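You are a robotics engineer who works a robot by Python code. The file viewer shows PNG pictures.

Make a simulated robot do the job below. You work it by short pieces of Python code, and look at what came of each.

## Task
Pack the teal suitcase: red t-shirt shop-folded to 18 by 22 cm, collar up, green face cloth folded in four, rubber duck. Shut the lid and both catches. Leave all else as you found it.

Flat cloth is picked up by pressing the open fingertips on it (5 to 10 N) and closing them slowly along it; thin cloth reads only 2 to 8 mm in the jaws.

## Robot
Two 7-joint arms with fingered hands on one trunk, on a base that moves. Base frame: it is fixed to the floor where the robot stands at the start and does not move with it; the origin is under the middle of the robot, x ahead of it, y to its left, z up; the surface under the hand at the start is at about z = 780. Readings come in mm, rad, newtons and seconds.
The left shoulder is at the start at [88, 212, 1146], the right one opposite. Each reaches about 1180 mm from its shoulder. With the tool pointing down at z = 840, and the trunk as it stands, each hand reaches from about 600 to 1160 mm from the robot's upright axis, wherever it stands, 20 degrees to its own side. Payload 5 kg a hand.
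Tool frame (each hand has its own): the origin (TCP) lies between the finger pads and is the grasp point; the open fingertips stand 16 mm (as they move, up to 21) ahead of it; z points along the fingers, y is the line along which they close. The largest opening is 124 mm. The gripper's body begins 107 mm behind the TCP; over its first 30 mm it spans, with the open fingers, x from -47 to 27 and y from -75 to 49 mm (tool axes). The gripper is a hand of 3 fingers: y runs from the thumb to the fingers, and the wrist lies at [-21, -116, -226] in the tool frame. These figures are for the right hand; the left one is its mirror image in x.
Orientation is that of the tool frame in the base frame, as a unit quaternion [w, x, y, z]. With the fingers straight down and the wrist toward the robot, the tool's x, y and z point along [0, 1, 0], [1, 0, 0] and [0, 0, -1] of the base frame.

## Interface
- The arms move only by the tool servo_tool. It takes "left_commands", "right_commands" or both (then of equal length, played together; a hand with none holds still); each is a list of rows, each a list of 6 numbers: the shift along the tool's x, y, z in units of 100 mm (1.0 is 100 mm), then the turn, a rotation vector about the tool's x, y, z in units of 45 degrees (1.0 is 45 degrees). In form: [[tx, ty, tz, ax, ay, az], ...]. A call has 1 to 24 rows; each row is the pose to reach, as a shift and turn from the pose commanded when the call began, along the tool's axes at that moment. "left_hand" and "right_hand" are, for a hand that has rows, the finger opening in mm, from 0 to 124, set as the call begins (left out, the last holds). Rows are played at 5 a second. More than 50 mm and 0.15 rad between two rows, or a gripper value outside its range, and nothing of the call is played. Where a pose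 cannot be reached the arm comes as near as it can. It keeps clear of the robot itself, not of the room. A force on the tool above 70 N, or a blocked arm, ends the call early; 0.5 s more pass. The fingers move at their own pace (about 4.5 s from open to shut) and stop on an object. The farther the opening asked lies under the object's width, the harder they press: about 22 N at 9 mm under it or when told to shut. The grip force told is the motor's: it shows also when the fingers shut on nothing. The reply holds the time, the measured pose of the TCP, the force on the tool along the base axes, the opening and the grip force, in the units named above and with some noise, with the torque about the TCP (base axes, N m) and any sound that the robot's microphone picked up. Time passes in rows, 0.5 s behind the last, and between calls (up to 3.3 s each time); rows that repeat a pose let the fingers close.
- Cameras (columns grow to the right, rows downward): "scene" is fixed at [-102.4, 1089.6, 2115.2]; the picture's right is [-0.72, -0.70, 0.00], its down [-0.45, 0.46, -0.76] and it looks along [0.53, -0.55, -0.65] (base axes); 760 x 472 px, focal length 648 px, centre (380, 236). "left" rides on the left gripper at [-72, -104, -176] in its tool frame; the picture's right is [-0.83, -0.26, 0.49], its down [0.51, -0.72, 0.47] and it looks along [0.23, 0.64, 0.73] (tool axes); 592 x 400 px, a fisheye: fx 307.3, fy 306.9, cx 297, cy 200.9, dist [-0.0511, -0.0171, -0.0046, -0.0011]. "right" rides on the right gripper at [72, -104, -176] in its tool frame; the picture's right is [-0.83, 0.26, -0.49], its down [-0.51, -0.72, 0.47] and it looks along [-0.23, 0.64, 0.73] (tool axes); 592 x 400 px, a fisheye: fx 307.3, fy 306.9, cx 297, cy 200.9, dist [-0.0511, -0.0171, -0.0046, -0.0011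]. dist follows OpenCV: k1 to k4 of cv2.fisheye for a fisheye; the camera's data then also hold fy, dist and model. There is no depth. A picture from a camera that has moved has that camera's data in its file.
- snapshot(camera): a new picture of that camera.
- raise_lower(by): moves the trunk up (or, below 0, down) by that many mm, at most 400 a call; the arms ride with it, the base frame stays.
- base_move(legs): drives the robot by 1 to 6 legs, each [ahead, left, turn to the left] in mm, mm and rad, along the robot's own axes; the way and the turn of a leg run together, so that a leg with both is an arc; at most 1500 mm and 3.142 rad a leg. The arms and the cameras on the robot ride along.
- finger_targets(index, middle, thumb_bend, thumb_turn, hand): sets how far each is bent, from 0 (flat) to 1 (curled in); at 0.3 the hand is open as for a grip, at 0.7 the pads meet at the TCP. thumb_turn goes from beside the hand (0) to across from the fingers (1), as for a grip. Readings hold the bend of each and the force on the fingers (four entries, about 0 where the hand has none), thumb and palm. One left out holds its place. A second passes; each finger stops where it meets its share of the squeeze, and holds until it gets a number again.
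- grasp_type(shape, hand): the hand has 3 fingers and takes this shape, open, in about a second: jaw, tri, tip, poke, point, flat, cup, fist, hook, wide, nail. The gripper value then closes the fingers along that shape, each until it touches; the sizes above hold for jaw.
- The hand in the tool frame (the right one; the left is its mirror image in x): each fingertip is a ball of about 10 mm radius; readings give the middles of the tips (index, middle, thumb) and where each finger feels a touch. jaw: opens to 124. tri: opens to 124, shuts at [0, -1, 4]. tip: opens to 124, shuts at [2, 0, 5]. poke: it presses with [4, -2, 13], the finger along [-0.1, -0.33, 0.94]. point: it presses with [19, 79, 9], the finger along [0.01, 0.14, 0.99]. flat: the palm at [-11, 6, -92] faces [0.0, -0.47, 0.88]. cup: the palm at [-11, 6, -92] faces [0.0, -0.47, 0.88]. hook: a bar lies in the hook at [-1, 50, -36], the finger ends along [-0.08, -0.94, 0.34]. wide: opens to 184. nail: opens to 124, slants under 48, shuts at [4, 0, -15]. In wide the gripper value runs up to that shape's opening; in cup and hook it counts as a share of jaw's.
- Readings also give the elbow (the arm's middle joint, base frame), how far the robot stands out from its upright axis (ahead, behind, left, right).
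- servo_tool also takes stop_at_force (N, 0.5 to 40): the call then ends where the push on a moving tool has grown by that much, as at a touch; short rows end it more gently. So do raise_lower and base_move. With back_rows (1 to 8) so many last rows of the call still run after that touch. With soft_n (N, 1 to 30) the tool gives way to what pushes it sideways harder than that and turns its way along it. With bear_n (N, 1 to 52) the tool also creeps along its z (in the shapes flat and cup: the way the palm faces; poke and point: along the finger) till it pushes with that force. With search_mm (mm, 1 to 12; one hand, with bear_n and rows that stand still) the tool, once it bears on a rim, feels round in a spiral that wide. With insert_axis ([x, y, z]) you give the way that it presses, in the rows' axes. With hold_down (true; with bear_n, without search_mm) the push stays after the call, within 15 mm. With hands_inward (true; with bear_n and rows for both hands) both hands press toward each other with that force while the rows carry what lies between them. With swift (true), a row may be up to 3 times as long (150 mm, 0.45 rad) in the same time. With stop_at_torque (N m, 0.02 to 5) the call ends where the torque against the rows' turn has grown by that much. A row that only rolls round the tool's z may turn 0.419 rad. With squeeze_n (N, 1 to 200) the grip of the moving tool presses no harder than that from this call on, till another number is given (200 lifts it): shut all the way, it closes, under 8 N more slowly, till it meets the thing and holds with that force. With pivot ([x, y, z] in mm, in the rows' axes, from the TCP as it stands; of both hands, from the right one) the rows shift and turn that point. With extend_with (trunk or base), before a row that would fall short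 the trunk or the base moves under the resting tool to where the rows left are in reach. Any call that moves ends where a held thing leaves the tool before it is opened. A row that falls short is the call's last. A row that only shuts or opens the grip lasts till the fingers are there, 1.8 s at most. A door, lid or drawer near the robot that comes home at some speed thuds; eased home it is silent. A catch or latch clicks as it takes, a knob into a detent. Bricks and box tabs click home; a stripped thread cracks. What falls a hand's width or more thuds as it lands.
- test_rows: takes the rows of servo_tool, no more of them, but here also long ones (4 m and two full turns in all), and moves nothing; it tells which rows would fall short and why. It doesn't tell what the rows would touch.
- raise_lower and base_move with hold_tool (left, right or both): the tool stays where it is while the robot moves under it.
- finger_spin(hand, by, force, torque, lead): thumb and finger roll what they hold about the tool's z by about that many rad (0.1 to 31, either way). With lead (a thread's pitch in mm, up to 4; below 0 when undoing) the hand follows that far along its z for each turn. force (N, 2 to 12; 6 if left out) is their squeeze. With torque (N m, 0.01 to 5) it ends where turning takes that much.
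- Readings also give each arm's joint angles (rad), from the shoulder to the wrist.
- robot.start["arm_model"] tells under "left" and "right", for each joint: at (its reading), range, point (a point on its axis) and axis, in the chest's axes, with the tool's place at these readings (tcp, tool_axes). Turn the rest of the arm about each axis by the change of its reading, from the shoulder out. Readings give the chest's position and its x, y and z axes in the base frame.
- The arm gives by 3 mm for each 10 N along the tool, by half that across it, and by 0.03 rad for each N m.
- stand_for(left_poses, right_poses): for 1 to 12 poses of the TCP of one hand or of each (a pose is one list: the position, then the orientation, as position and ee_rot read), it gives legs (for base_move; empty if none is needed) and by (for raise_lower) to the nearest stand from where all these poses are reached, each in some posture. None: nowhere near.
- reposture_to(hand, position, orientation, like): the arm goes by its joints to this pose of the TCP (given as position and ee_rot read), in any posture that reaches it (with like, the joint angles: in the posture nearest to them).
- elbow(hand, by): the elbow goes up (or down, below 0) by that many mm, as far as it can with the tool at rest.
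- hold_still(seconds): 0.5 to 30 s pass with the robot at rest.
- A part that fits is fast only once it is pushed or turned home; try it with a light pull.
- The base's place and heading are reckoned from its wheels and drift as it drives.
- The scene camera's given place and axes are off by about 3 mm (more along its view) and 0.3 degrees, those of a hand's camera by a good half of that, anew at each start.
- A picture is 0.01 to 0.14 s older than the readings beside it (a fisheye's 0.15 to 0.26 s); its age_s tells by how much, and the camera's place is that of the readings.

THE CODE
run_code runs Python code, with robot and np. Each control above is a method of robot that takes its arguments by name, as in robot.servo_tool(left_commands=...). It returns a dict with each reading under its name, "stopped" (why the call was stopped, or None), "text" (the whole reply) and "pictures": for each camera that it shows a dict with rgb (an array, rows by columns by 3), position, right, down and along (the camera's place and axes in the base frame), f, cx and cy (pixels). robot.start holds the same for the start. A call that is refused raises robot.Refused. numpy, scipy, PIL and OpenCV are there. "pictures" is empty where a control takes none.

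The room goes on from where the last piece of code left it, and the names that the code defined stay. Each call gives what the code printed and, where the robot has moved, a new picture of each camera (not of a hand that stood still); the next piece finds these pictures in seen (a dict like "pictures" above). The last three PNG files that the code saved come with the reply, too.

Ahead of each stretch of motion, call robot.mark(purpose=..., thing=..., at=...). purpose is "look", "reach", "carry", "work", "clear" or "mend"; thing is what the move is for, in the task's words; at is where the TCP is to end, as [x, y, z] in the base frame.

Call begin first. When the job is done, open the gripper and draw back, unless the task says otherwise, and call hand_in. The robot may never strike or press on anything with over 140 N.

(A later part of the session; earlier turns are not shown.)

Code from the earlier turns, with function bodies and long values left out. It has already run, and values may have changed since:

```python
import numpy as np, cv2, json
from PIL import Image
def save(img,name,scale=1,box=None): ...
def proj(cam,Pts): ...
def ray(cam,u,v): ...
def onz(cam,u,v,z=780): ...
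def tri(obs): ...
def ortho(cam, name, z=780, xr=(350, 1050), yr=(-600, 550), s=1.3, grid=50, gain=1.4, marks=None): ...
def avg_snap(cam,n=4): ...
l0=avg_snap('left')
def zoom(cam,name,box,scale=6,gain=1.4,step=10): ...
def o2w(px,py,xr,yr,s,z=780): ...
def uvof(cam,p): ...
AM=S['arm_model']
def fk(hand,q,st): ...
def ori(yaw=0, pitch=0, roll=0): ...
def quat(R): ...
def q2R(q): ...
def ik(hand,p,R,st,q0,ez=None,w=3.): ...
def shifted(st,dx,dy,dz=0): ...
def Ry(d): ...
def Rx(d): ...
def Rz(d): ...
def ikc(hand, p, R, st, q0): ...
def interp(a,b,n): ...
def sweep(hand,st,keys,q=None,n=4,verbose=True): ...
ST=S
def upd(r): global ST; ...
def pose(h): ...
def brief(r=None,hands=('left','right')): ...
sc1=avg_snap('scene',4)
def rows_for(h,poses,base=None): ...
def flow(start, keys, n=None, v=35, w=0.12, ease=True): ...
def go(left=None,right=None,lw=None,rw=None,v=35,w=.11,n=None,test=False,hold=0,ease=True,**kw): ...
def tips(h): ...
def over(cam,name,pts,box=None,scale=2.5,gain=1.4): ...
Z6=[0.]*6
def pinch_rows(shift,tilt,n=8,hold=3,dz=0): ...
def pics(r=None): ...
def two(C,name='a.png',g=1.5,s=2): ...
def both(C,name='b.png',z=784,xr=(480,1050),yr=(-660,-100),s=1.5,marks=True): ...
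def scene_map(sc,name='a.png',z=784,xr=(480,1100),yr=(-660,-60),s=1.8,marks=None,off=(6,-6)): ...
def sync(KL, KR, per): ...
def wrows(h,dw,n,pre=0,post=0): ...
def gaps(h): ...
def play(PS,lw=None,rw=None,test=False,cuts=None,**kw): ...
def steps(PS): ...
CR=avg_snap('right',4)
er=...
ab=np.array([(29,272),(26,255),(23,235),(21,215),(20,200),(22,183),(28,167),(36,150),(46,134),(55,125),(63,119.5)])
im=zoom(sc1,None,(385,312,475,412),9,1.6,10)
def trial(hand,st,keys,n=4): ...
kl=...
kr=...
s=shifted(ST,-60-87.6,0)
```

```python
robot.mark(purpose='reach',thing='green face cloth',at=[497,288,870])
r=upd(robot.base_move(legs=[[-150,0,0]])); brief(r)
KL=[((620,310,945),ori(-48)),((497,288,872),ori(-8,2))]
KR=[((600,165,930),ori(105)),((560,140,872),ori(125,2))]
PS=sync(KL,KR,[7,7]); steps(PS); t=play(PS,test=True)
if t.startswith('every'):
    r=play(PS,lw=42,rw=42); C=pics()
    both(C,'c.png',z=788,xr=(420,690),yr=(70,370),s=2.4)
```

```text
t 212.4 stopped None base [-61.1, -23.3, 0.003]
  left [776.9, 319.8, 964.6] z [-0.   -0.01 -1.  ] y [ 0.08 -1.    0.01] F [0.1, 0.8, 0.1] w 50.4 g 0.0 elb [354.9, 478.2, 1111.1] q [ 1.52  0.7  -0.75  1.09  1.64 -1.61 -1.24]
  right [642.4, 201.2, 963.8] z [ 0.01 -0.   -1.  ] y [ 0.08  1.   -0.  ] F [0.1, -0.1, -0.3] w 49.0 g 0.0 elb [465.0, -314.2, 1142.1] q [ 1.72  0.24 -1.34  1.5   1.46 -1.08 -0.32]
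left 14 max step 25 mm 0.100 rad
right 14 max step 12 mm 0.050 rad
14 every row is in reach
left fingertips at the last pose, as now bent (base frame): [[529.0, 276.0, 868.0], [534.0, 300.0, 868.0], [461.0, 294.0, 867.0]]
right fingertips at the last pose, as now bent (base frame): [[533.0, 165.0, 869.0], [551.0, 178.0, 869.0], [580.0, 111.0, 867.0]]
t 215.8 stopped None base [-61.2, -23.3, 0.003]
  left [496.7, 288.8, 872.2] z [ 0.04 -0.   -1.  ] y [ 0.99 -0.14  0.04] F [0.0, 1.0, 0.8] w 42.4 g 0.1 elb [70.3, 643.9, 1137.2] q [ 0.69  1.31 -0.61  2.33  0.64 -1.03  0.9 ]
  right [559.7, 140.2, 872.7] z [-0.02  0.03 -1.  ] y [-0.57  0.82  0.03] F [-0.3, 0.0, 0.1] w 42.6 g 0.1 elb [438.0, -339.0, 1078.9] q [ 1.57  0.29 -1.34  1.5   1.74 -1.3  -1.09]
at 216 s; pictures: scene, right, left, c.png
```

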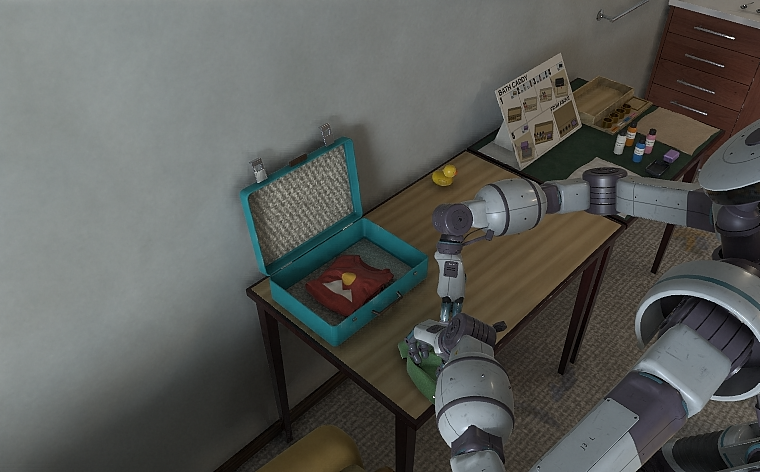

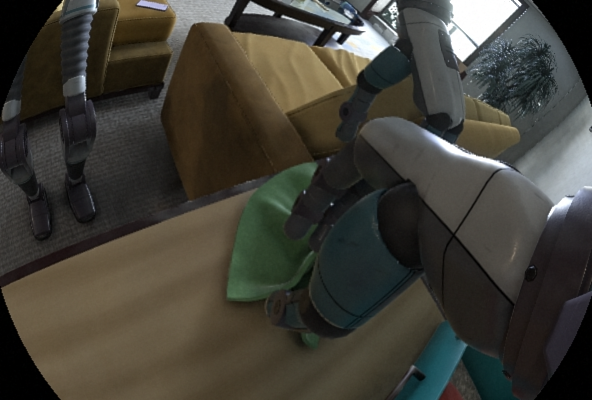

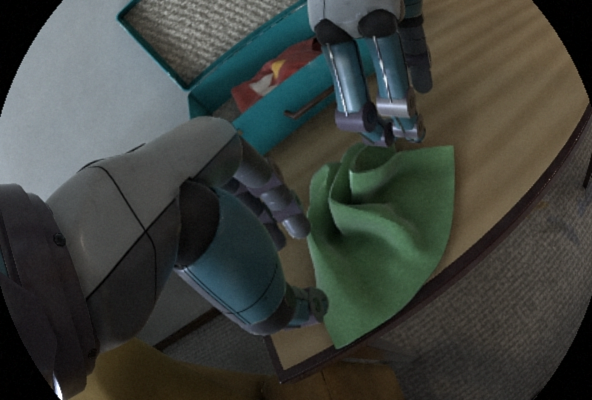

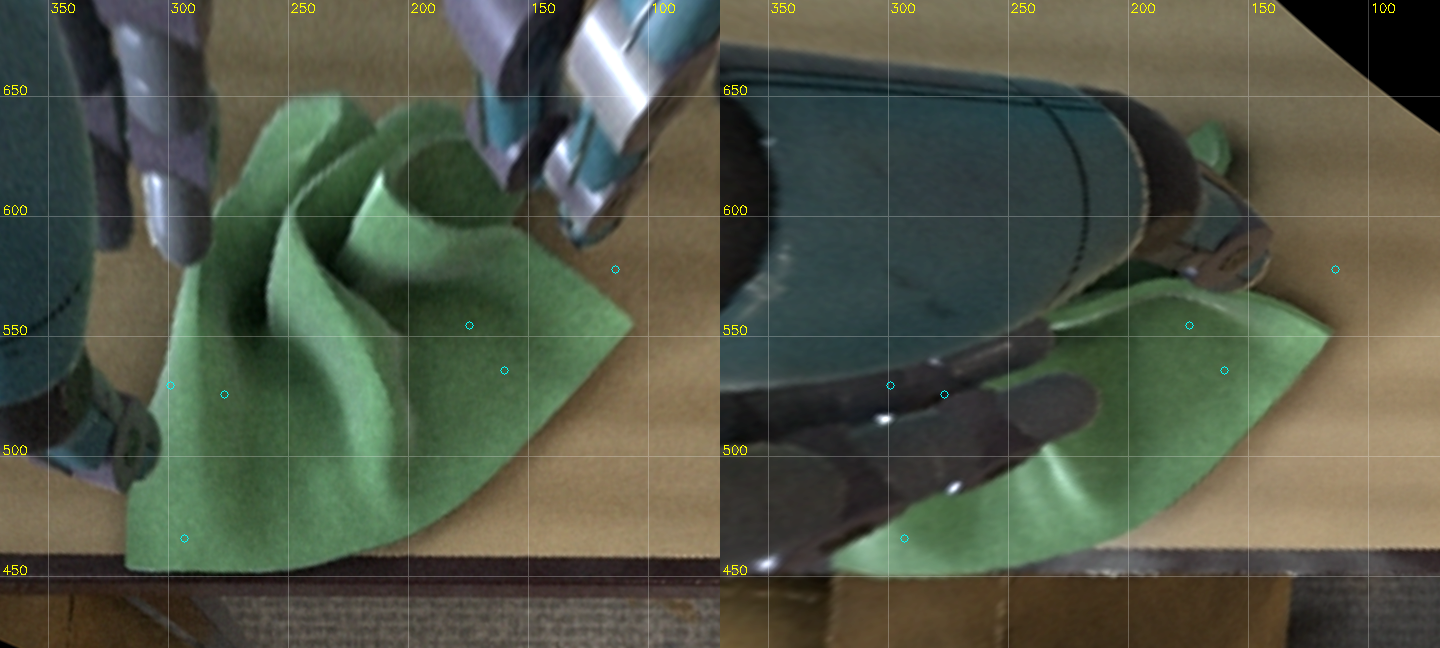

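```python
robot.mark(purpose='reach',thing='green face cloth',at=[497,280,798])
r=go(left=[((497,280,804),ori(-11,2))],right=[((556,139,805),ori(125,2))],n=5)
r=upd(robot.servo_tool(left_commands=[Z6]*5,right_commands=[Z6]*5,bear_n=8)); brief(r); print(tips('left').round(),tips('right').round())
rows=pinch_rows(19,0,9,3)
r=upd(robot.servo_tool(left_commands=rows,right_commands=rows,left_hand=0,right_hand=0,bear_n=8)); brief(r); print(gaps('left'),gaps('right'))
C=pics(); two(C,'a.png',1.8)
```

```text
t 217.2 stopped None base [-61.2, -23.3, 0.003]
  left [496.8, 279.5, 803.9] z [ 0.03 -0.01 -1.  ] y [ 0.98 -0.19  0.03] F [-0.4, 0.4, 0.9] w 42.4 g 0.1 elb [70.9, 631.9, 1101.1] q [ 0.65  1.24 -0.69  2.24  0.54 -0.94  0.86]
  right [555.3, 138.8, 804.5] z [-0.02  0.03 -1.  ] y [-0.57  0.82  0.04] F [-0.1, 0.2, 0.1] w 42.6 g 0.1 elb [425.0, -335.1, 1048.0] q [ 1.51  0.28 -1.37  1.45  1.71 -1.24 -1.17]
t 218.7 stopped None base [-61.2, -23.3, 0.003]
  left [496.7, 279.1, 797.4] z [ 0.03 -0.01 -1.  ] y [ 0.98 -0.19  0.04] F [-1.0, 0.5, 7.8] w 42.8 g 0.0 elb [70.1, 630.9, 1097.0] q [ 0.65  1.24 -0.69  2.23  0.53 -0.93  0.85]
  right [554.7, 139.1, 799.5] z [-0.02  0.03 -1.  ] y [-0.57  0.82  0.04] F [0.8, -0.3, 7.9] w 42.9 g 0.0 elb [424.2, -333.9, 1045.0] q [ 1.5   0.28 -1.37  1.44  1.7  -1.24 -1.17]
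   > right_touch: [-, -, [4.6, -36.8, 16.1]]
[[525. 265. 793.]
 [530. 288. 794.]
 [466. 285. 794.]] [[530. 160. 796.]
 [550. 174. 795.]
 [573. 113. 795.]]
t 221.6 stopped None base [-61.2, -23.3, 0.003]
  left [514.9, 274.6, 798.1] z [ 0.03 -0.01 -1.  ] y [ 0.98 -0.19  0.04] F [-1.0, -0.4, 6.2] w 0.0 g 22.1 elb [81.1, 623.1, 1081.0] q [ 0.69  1.19 -0.69  2.2   0.55 -0.95  0.81]
  right [543.9, 155.1, 799.6] z [-0.02  0.04 -1.  ] y [-0.57  0.82  0.04] F [0.9, 1.4, 6.9] w 0.0 g 22.4 elb [424.1, -324.0, 1041.1] q [ 1.49  0.26 -1.38  1.45  1.69 -1.23 -1.14]
   > right_touch: [-, -, [4.3, -18.0, 17.2]]
[4.5 4.2] [3.2 4.7]
at 222 s; pictures: scene, right, left, a.png
```

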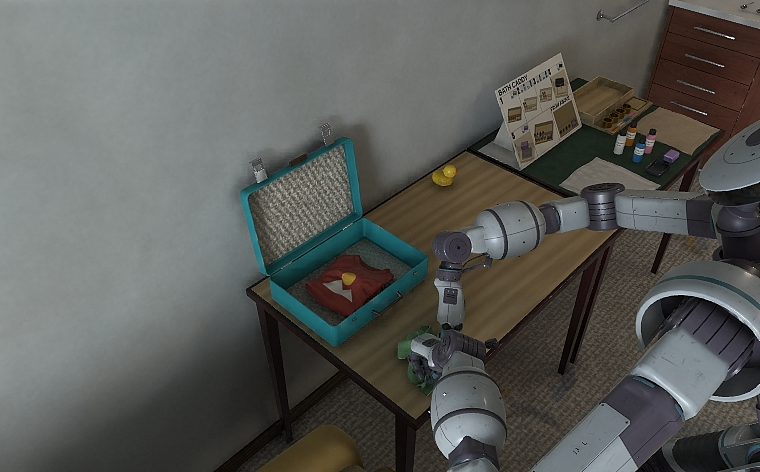

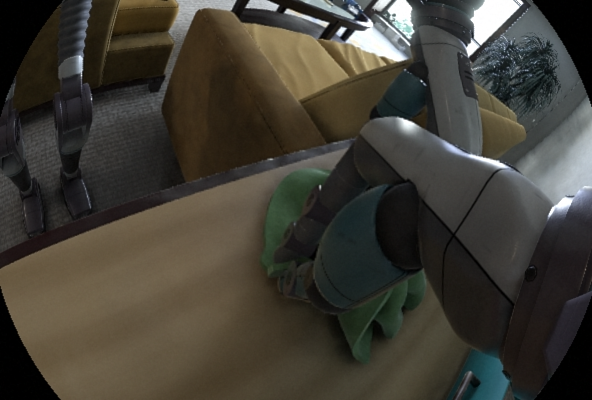

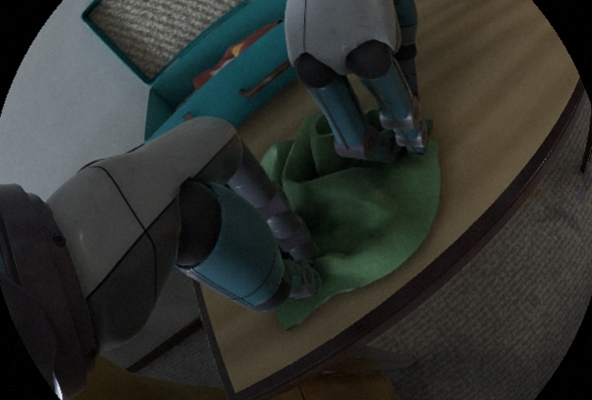

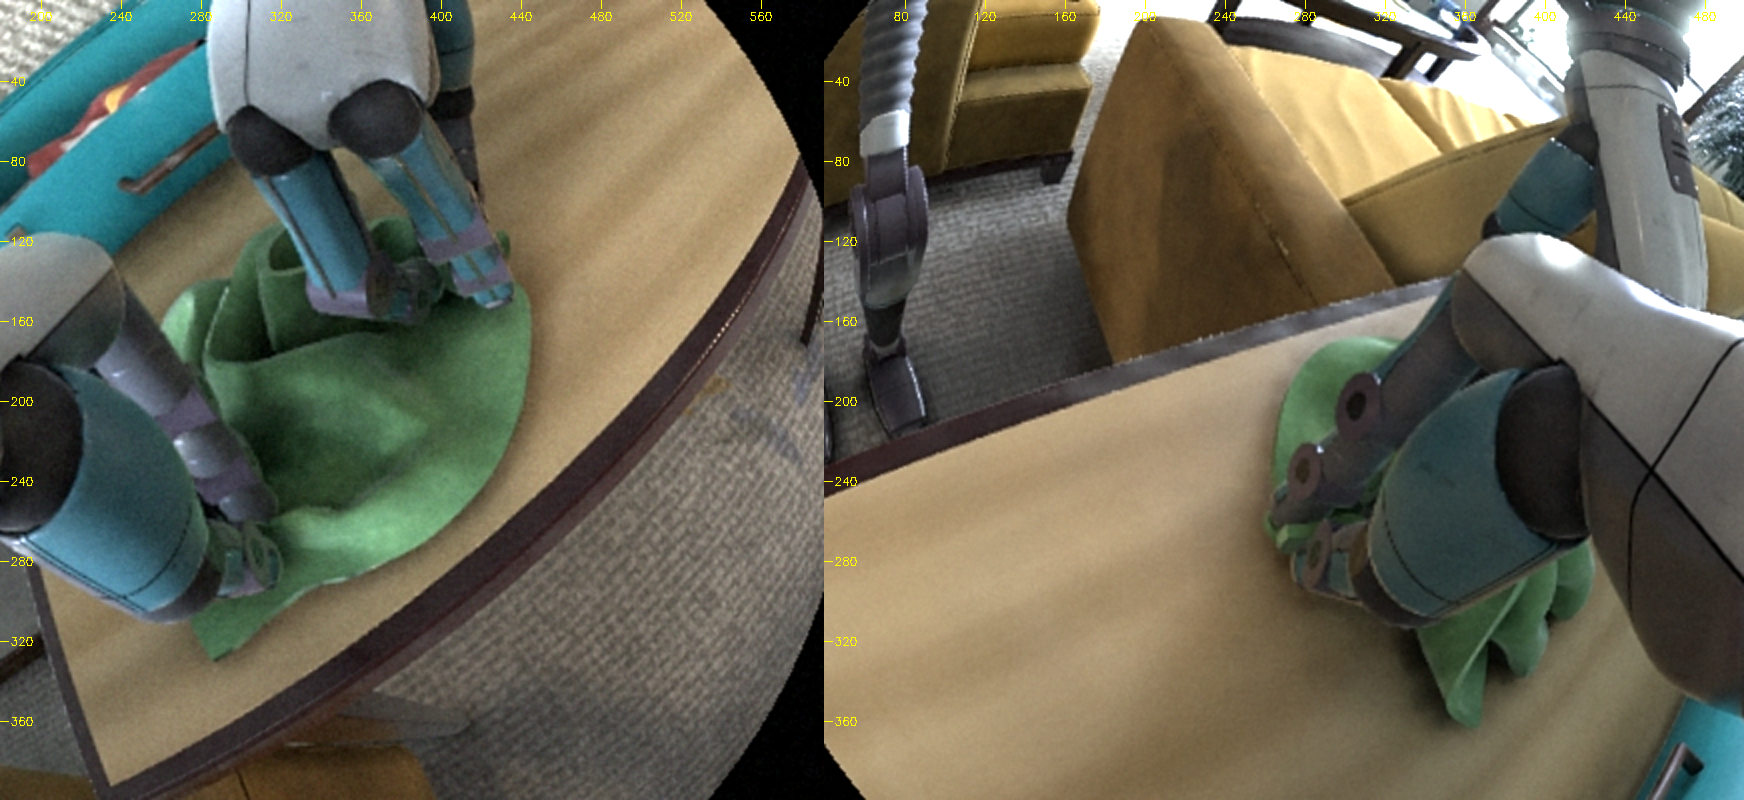

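```python
KL=[((517,275,845),ori(-11,2)),((550,235,950),ori(-11,2)),((630,70,1015),ori(-11,4)),((790,-75,1015),ori(-11,6)),((880,-100,990),ori(-11,10)),((800,-100,885),ori(-11,15)),((715,-100,822),ori(-11,15)),((660,-100,808),ori(-11,8))]
KR=[((542,145,850),ori(122,2)),((560,78,975),ori(102,0)),((630,-92,1045),ori(84,0)),((790,-238,1045),ori(78,0)),((875,-263,1020),ori(78,0,0)),((780,-263,905),Ry(-12)@ori(78)),((680,-263,828),Ry(-15)@ori(78)),((620,-263,810),Ry(-8)@ori(78))]
print((Ry(-12)@ori(78))[:,2], ori(-11,15)[:,2])
PS=sync(KL,KR,[3,4,5,6,4,5,5,4]); steps(PS); t=play(PS,test=True)
print([round(np.linalg.norm(a[0]-b[0])) for a,b in zip(PS['left'],PS['right'])])
if t.startswith('every'):
    robot.mark(purpose='work',thing='green face cloth',at=[660,-100,808])
    r=play(PS,cuts=[0,22,36]); print(gaps('left'),gaps('right'))
    C=pics(); both(C,'c.png',z=786,xr=(540,960),yr=(-380,20),s=1.8)
```

```text
[ 0.21  0.   -0.98] [ 0.25 -0.05 -0.97]
left 36 max step 44 mm 0.031 rad
right 36 max step 44 mm 0.088 rad
36 every row is in reach
left fingertips at the last pose, as now bent (base frame): [[667.0, -106.0, 800.0], [668.0, -84.0, 801.0], [648.0, -95.0, 798.0]]
right fingertips at the last pose, as now bent (base frame): [[610.0, -257.0, 801.0], [636.0, -263.0, 805.0], [620.0, -275.0, 804.0]]
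[124, 128, 132, 138, 145, 152, 159, 164, 166, 166, 165, 165, 165, 165, 166, 166, 166, 166, 166, 166, 166, 166, 166, 166, 165, 165, 165, 166, 166, 166, 166, 167, 167, 167, 168, 168]
t 230.4 stopped None base [-61.2, -23.3, 0.003]
  left [660.5, -99.2, 805.3] z [ 0.14 -0.02 -0.99] y [ 0.97 -0.19  0.14] F [0.2, -2.7, 0.6] w 0.0 g 22.2 elb [314.0, 332.0, 927.9] q [ 1.13  0.37 -1.07  1.82  0.17 -1.34  0.94]
  right [621.2, -263.5, 807.0] z [ 0.14 -0.01 -0.99] y [0.2  0.98 0.02] F [0.2, 3.7, 0.6] w 0.0 g 21.2 elb [230.1, -630.9, 1103.9] q [ 1.31  1.03 -1.17  1.76  1.62 -0.86 -0.91]
[4.1 4.8] [2.6 2.7]
at 231 s; pictures: scene, right, left, c.png
```

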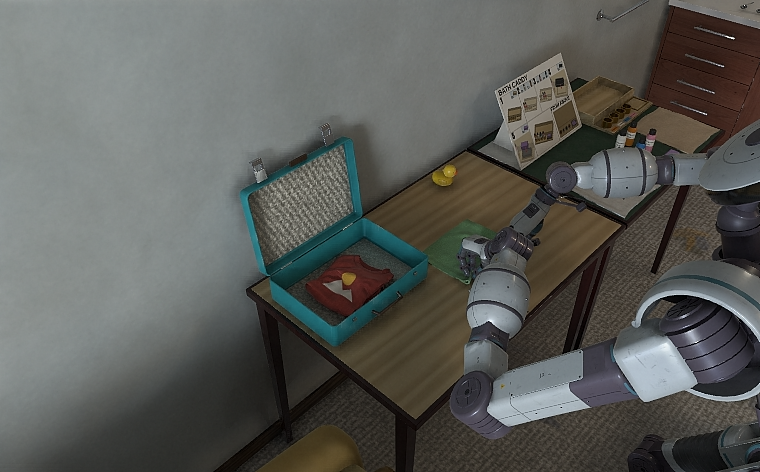

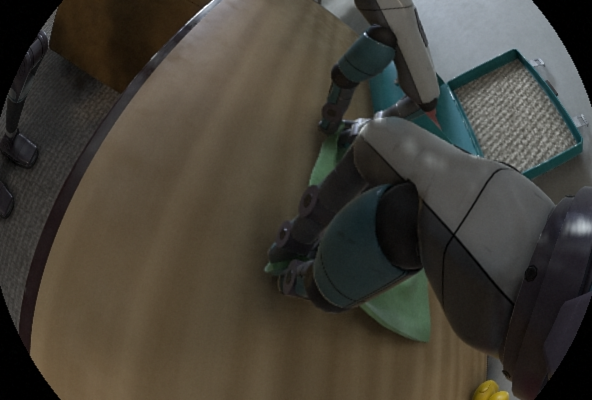

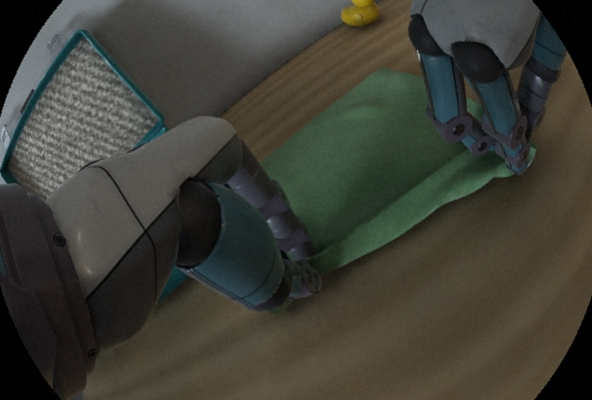

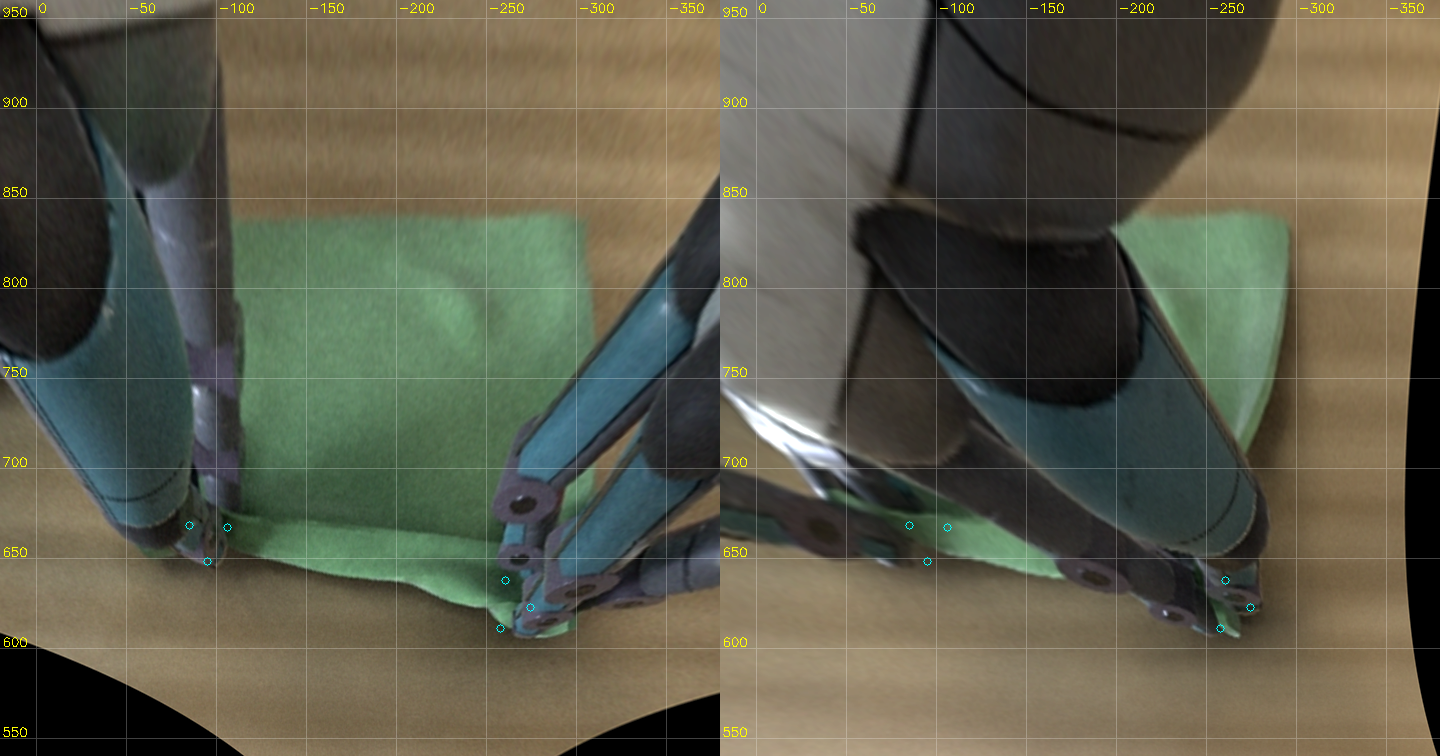

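```python
robot.mark(purpose='clear',thing='green face cloth',at=[640,-96,798])
r=go(left=[((658,-101,799),ori(-8,2))],right=[((619,-263,803),ori(80,2))],n=2)
rows=pinch_rows(-20,0,8,1)
pl,Rl=pose('left'); pr,Rr=pose('right')
KL=[(pl+[0,0,-3]-Rl[:,1]*[20,20,0],Rl),(pl+[-24,3,25],Rl),((685,-97,868),ori(-10,2))]
KR=[(pr+[0,0,-1]-Rr[:,1]*[18,18,0],Rr),(pr+[-4,-20,27],ori(72,2)),((685,-266,868),ori(10,2))]
PS=sync(KL,KR,[8,3,9]); steps(PS); t=play(PS,test=True)
if t.startswith('every'):
    r=play(PS,lw=44,rw=44)
    C=pics(); both(C,'c.png',z=784,xr=(540,900),yr=(-360,0),s=2)
    sc=avg_snap('scene',3); zoom(sc,'a.png',(280,220,440,350),6,1.8,10)
```

```text
t 231.9 stopped None base [-61.1, -23.3, 0.003]
  left [658.6, -100.6, 800.7] z [ 0.03 -0.01 -1.  ] y [ 0.99 -0.14  0.03] F [1.5, -0.4, 5.0] w 0.0 g 21.7 elb [324.0, 314.2, 930.2] q [ 1.15  0.33 -1.04  1.78  0.25 -1.43  0.93]
  right [618.3, -262.4, 804.2] z [ 0.01  0.04 -1.  ] y [0.18 0.98 0.04] F [0.4, 1.2, 0.5] w 0.0 g 22.1 elb [245.0, -618.2, 1095.9] q [ 1.32  0.99 -1.16  1.67  1.75 -0.98 -0.96]
left 20 max step 12 mm 0.004 rad
right 20 max step 14 mm 0.120 rad
20 every row is in reach
left fingertips at the last pose, as now bent (base frame): [[691.0, -103.0, 861.0], [691.0, -82.0, 861.0], [671.0, -93.0, 861.0]]
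right fingertips at the last pose, as now bent (base frame): [[686.0, -253.0, 862.0], [693.0, -279.0, 862.0], [675.0, -270.0, 863.0]]
t 237.3 stopped None base [-61.2, -23.3, 0.003]
  left [685.4, -96.1, 865.1] z [ 0.03 -0.01 -1.  ] y [ 0.99 -0.17  0.03] F [-0.1, 0.8, 0.4] w 43.1 g 0.2 elb [352.9, 312.9, 959.9] q [ 1.24  0.33 -1.    1.78  0.35 -1.48  0.87]
  right [685.0, -265.7, 866.3] z [ 0.04  0.   -1.  ] y [0.98 0.17 0.04] F [0.2, -0.3, -0.5] w 43.9 g 0.1 elb [248.9, -617.2, 1099.1] q [ 1.34  0.98 -1.12  1.91  0.73 -1.06  0.79]
at 237 s; pictures: scene, right, left, c.png, a.png
```

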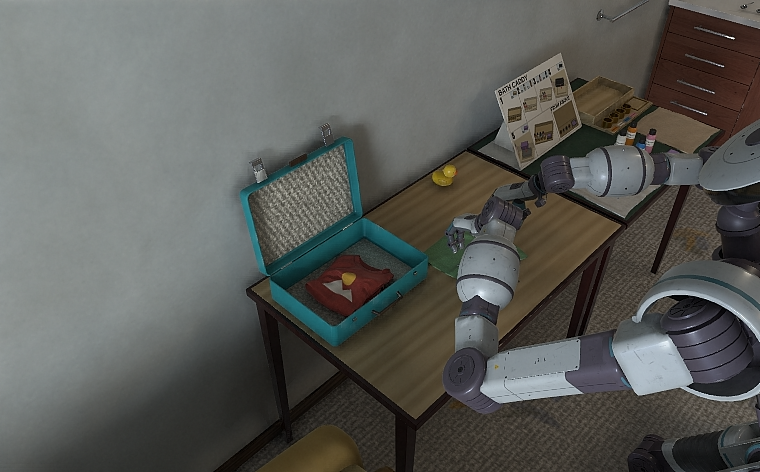

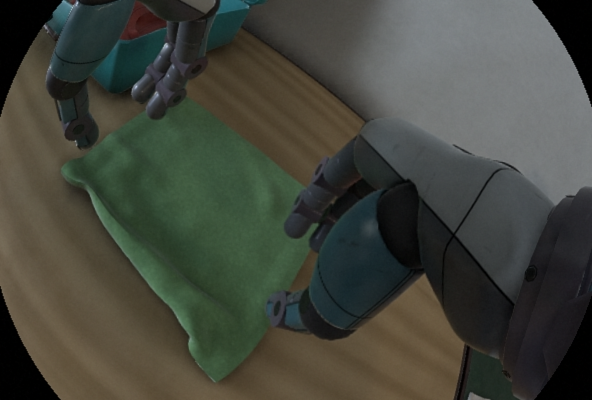

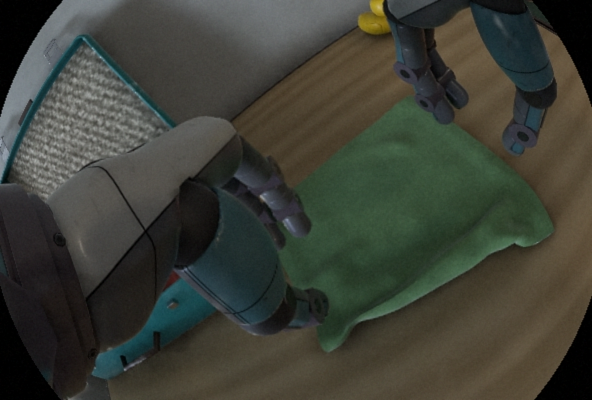

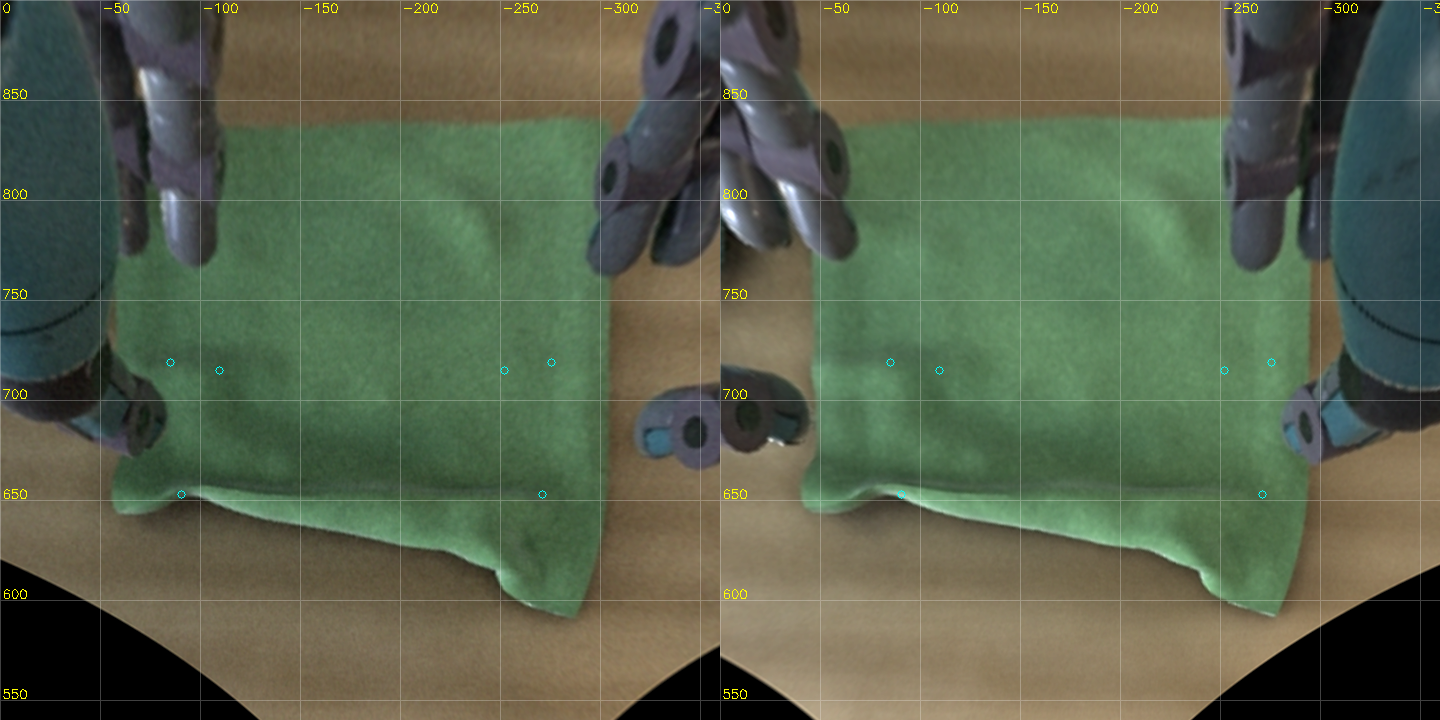

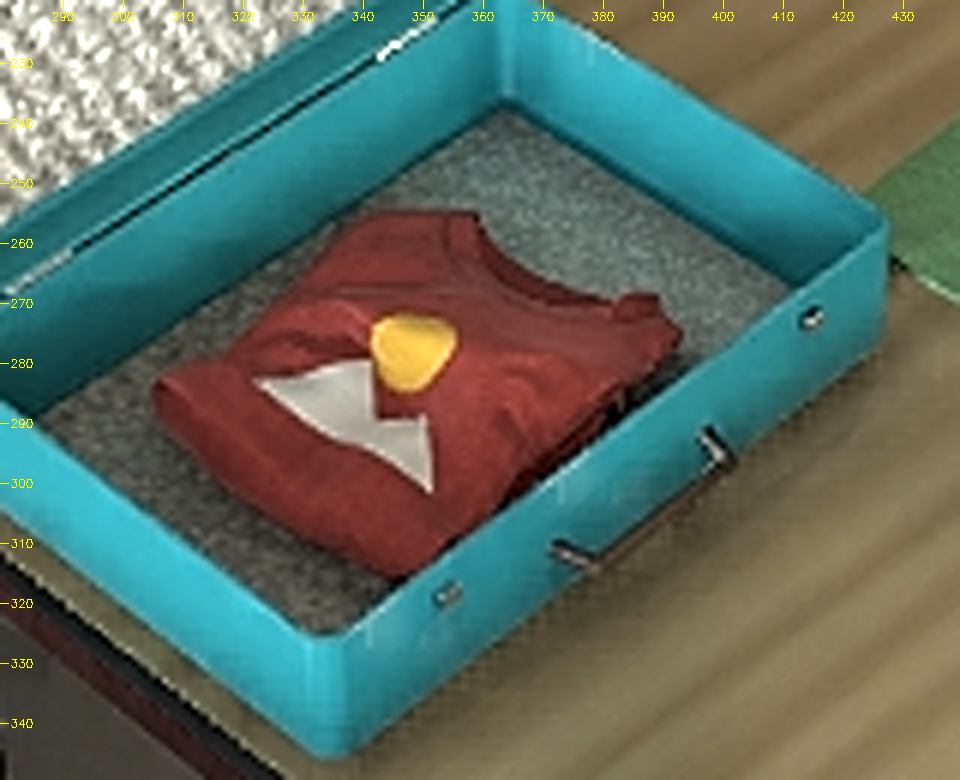

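```python
CL=avg_snap('left',3); CR2=avg_snap('right',3)
zoom(CL,'a.png',(300,190,570,370),5,2.2,20)
zoom(CR2,'b.png',(45,130,260,395),4,2.2,20)
print(CL['position'],CR2['position'])
```

```text
[ 565.5 -148.1 1039. ] [ 562.7 -213.7 1038.2]
at 237 s; pictures: a.png, b.png
```

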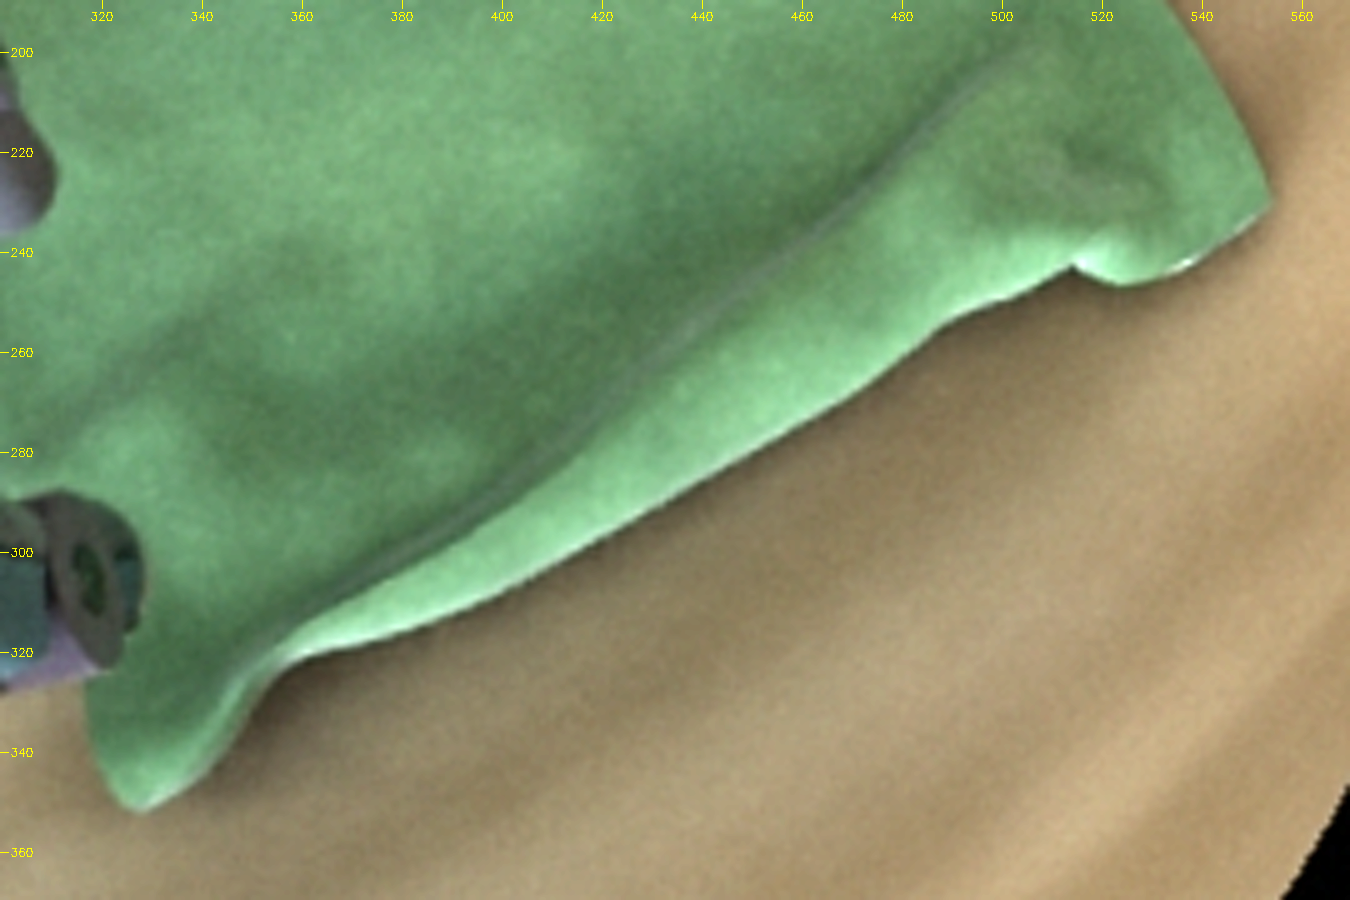

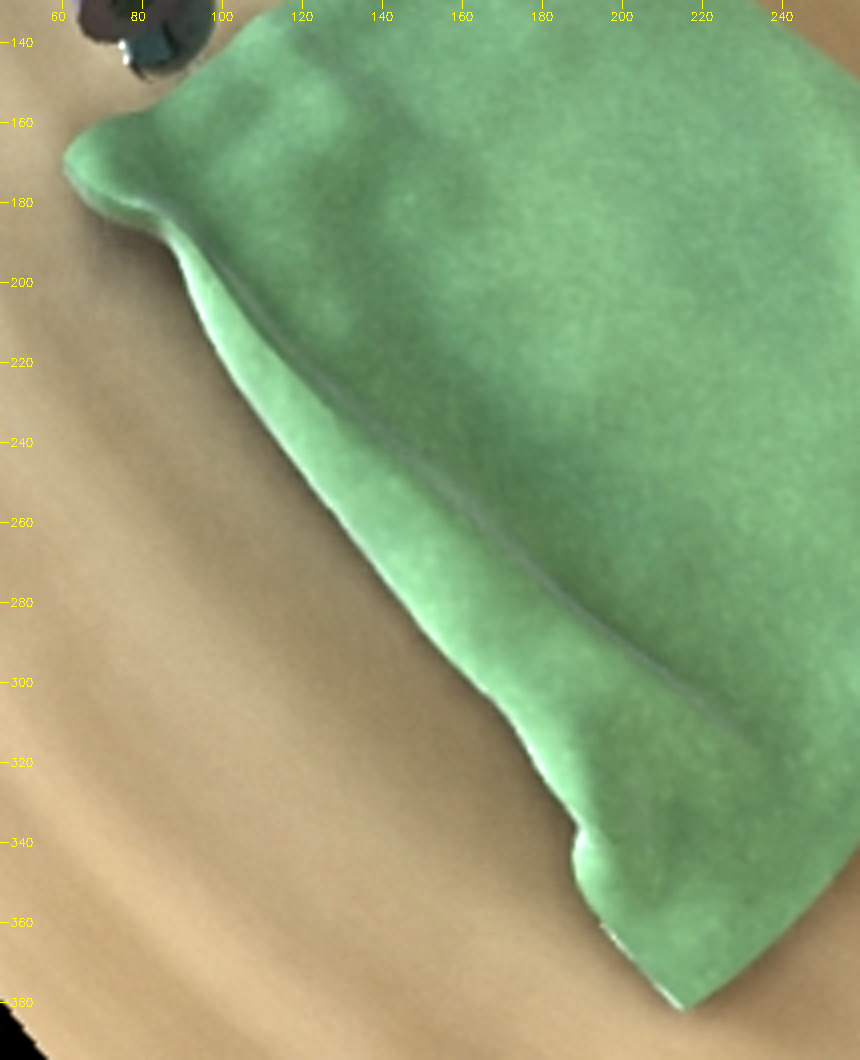

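```python
robot.mark(purpose='reach',thing='green face cloth',at=[711,-93,797])
r=go(left=[((707,-93,835),ori(-8,2)),((711,-93,803),ori(-8,2))],right=[((711,-260,837),ori(8,2)),((715,-260,805),ori(8,2))],n=5)
r=upd(robot.servo_tool(left_commands=[Z6]*5,right_commands=[Z6]*5,bear_n=8)); brief(r); print(tips('left').round(),tips('right').round())
r=upd(robot.servo_tool(left_commands=[Z6]*11,right_commands=[Z6]*11,left_hand=0,right_hand=0,bear_n=8)); brief(r); print(gaps('left'),gaps('right'))
C=pics(); both(C,'c.png',z=784,xr=(540,900),yr=(-360,0),s=2)
```

```text
t 239.5 stopped None base [-61.2, -23.3, 0.003]
  left [711.2, -93.1, 802.9] z [ 0.04 -0.   -1.  ] y [ 0.99 -0.14  0.04] F [-0.3, 0.5, 1.7] w 43.3 g 0.0 elb [343.8, 304.1, 945.9] q [ 1.2   0.31 -1.02  1.65  0.3  -1.36  0.88]
  right [714.0, -260.0, 805.8] z [ 0.03  0.   -1.  ] y [0.99 0.14 0.03] F [-0.2, -0.4, -0.3] w 43.9 g 0.1 elb [266.8, -591.0, 1070.1] q [ 1.31  0.9  -1.15  1.78  0.66 -1.    0.82]
t 241.0 stopped None base [-61.2, -23.3, 0.003]
  left [709.8, -93.2, 800.7] z [ 0.03 -0.   -1.  ] y [ 0.99 -0.14  0.03] F [0.2, 0.4, 7.8] w 41.0 g 0.0 elb [344.1, 303.0, 944.8] q [ 1.2   0.31 -1.02  1.65  0.3  -1.36  0.87]
  right [714.8, -259.3, 800.5] z [ 0.02  0.   -1.  ] y [0.99 0.14 0.02] F [-0.2, -1.3, 9.0] w 43.1 g 0.1 elb [268.1, -588.0, 1067.0] q [ 1.3   0.89 -1.15  1.76  0.66 -1.    0.81]
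[[ 739. -106.  797.]
 [ 743.  -82.  798.]
 [ 678.  -88.  795.]] [[ 745. -247.  797.]
 [ 749. -270.  797.]
 [ 683. -264.  797.]]
t 245.3 stopped None base [-61.2, -23.3, 0.003]
  left [710.9, -92.6, 798.6] z [ 0.04 -0.   -1.  ] y [ 0.99 -0.14  0.04] F [-0.8, 1.3, 7.7] w 0.0 g 22.0 elb [341.9, 303.9, 944.2] q [ 1.2   0.31 -1.02  1.64  0.29 -1.35  0.87]
  right [714.9, -259.1, 800.9] z [ 0.03  0.   -1.  ] y [0.99 0.14 0.03] F [-1.6, -0.3, 7.5] w 0.0 g 22.3 elb [266.9, -588.0, 1065.9] q [ 1.3   0.89 -1.14  1.76  0.66 -1.    0.81]
[-5. -2.] [2.8 8.2]
at 245 s; pictures: scene, right, left, c.png
```

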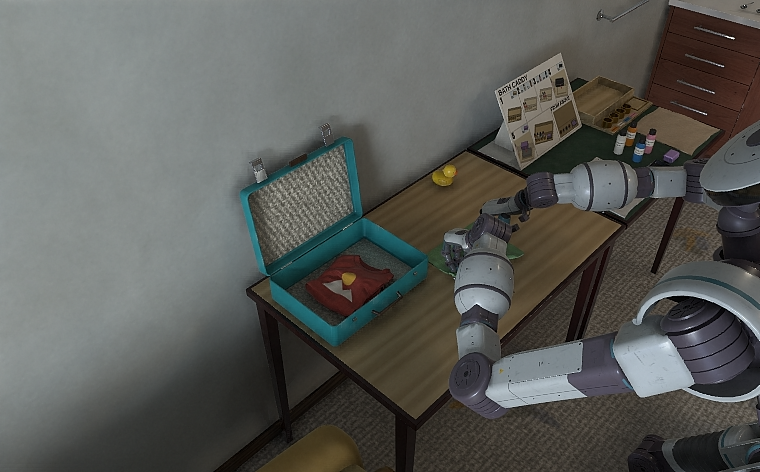

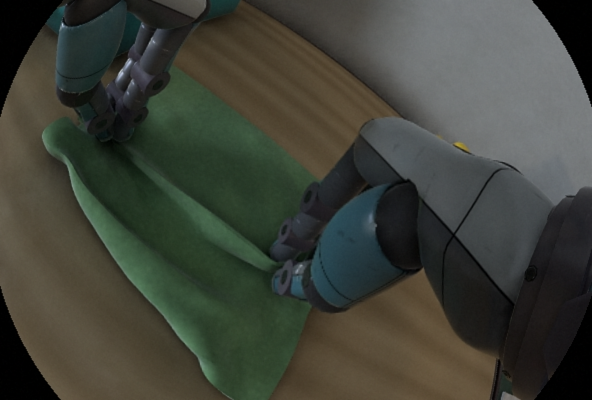

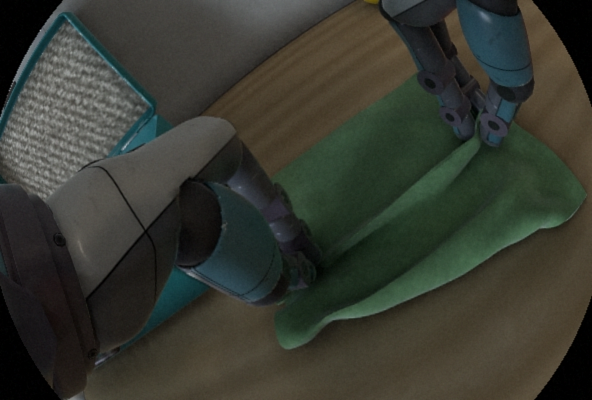

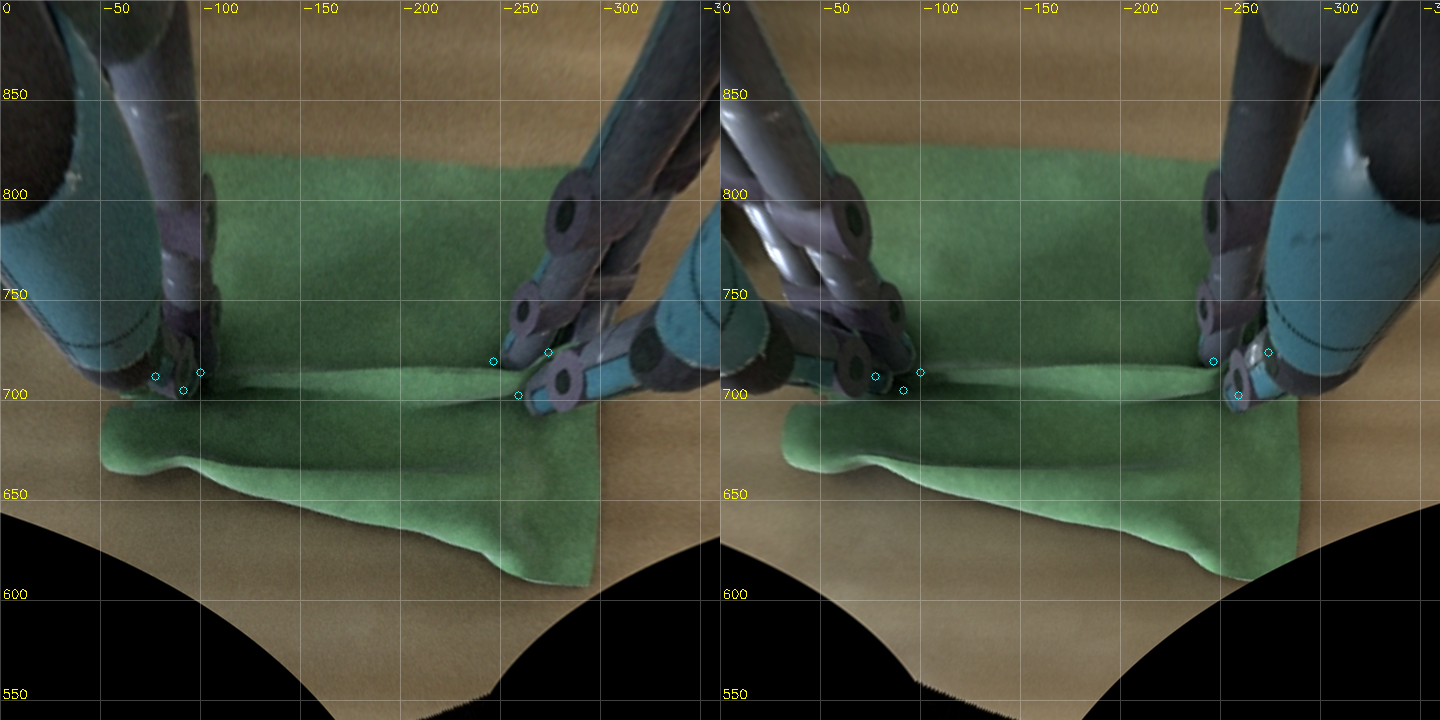

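```python
CL=avg_snap('left',3); CR2=avg_snap('right',3)
zoom(CL,'a.png',(250,210,400,360),6,2.8,20)
zoom(CR2,'b.png',(30,70,200,210),6,2.8,20)
print(ST['left_fingertips'],ST['left_bend'],ST['left_finger forces'],ST.get('left_touch')); print(ST['right_fingertips'],ST['right_bend'],ST['right_finger forces'])
```

```text
[[-7.4, 3.9, 4.6], [15.0, -1.3, 3.9], [0.0, -6.4, 1.8]] [0.7, 0.72, 0.7, 1.0] [0.0, 0.0, 0.0, 0.0, 0.0, 0.0] [[-10.0, 12.8, 15.8], None, None]
[[11.6, 5.6, 5.9], [-16.4, 6.4, 4.2], [1.6, -12.6, 5.0]] [0.69, 0.71, 0.7, 1.0] [0.0, 0.0, 0.0, 0.1, 0.0, 0.1]
at 245 s; pictures: a.png, b.png
```

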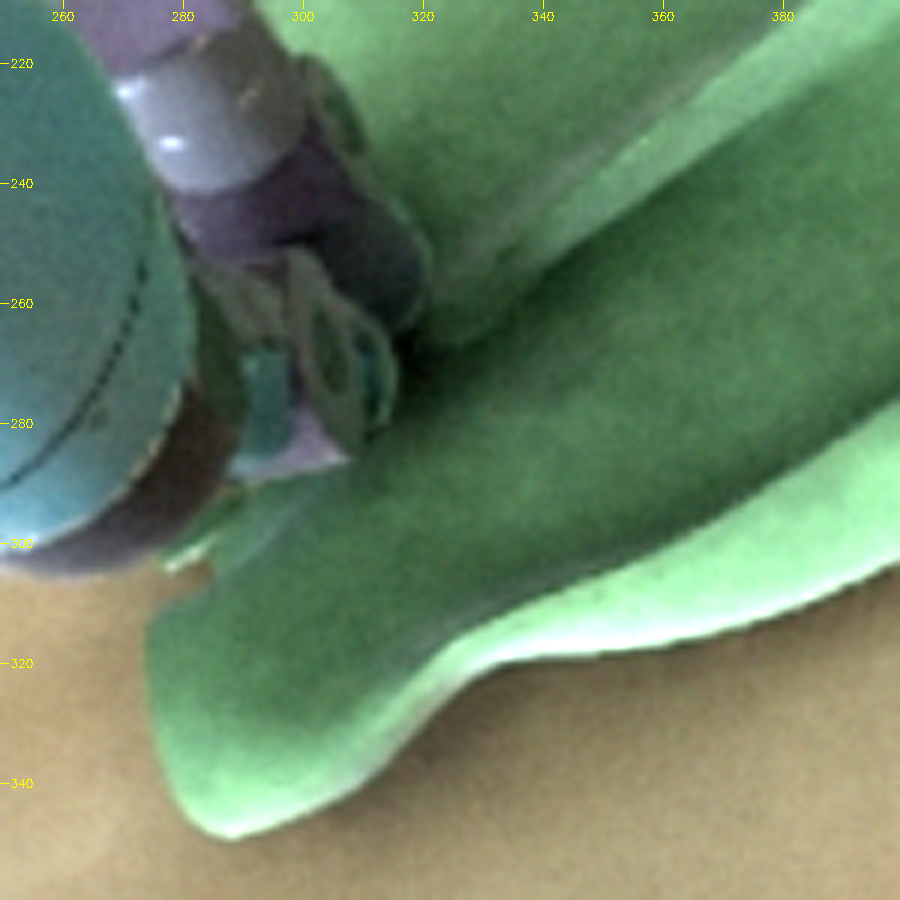

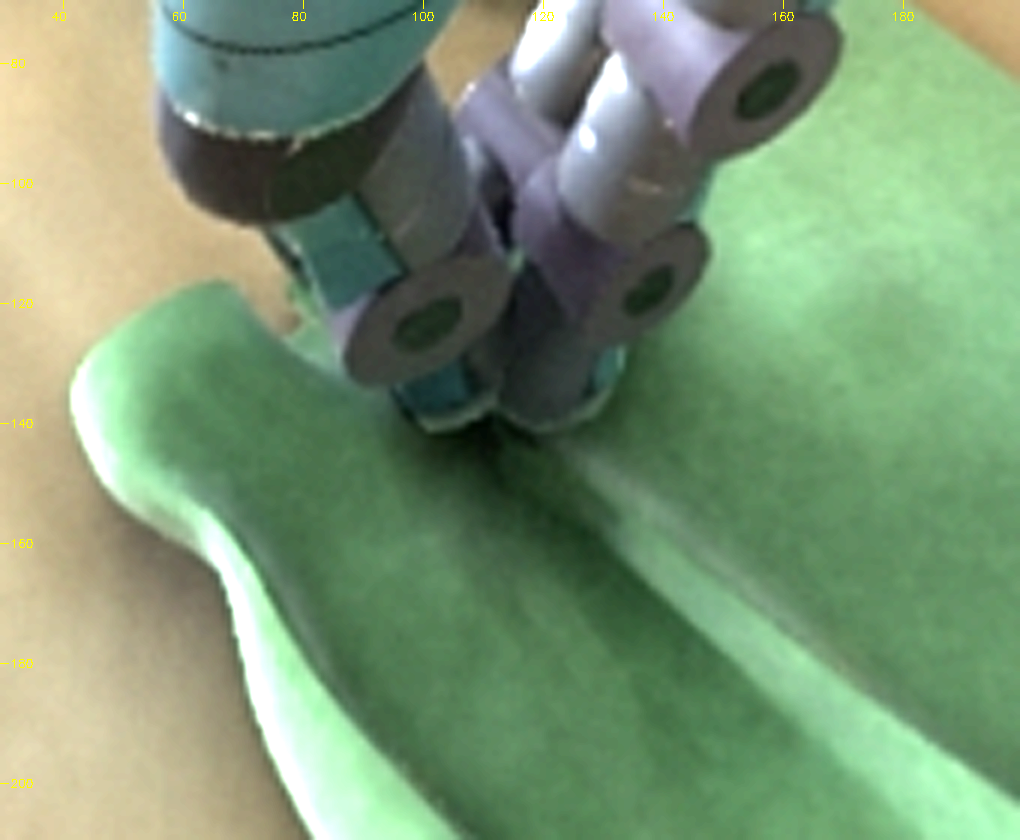

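```python
robot.mark(purpose='mend',thing='green face cloth',at=[711,-96,798])
r=go(left=[((711,-94,812),ori(-8,0)),((711,-96,812),ori(-8,-1))],n=4,hold=2,lw=32)
C=pics(); zoom(C['right'],'b.png',(30,70,230,230),5,2.8,20); both(C,'c.png',z=784,xr=(600,860),yr=(-320,-20),s=2.4); print(tips('left').round())
```

```text
t 246.6 stopped None base [-61.2, -23.3, 0.003]
  left [710.3, -96.2, 808.7] z [-0.02 -0.01 -1.  ] y [ 0.99 -0.14 -0.02] F [-0.2, 0.8, 0.3] w 30.6 g 0.1 elb [350.1, 295.8, 950.1] q [ 1.22  0.29 -1.    1.63  0.35 -1.4   0.85]
[[ 733. -108.  803.]
 [ 737.  -83.  804.]
 [ 684.  -91.  805.]]
at 247 s; pictures: scene, left, b.png, c.png
```

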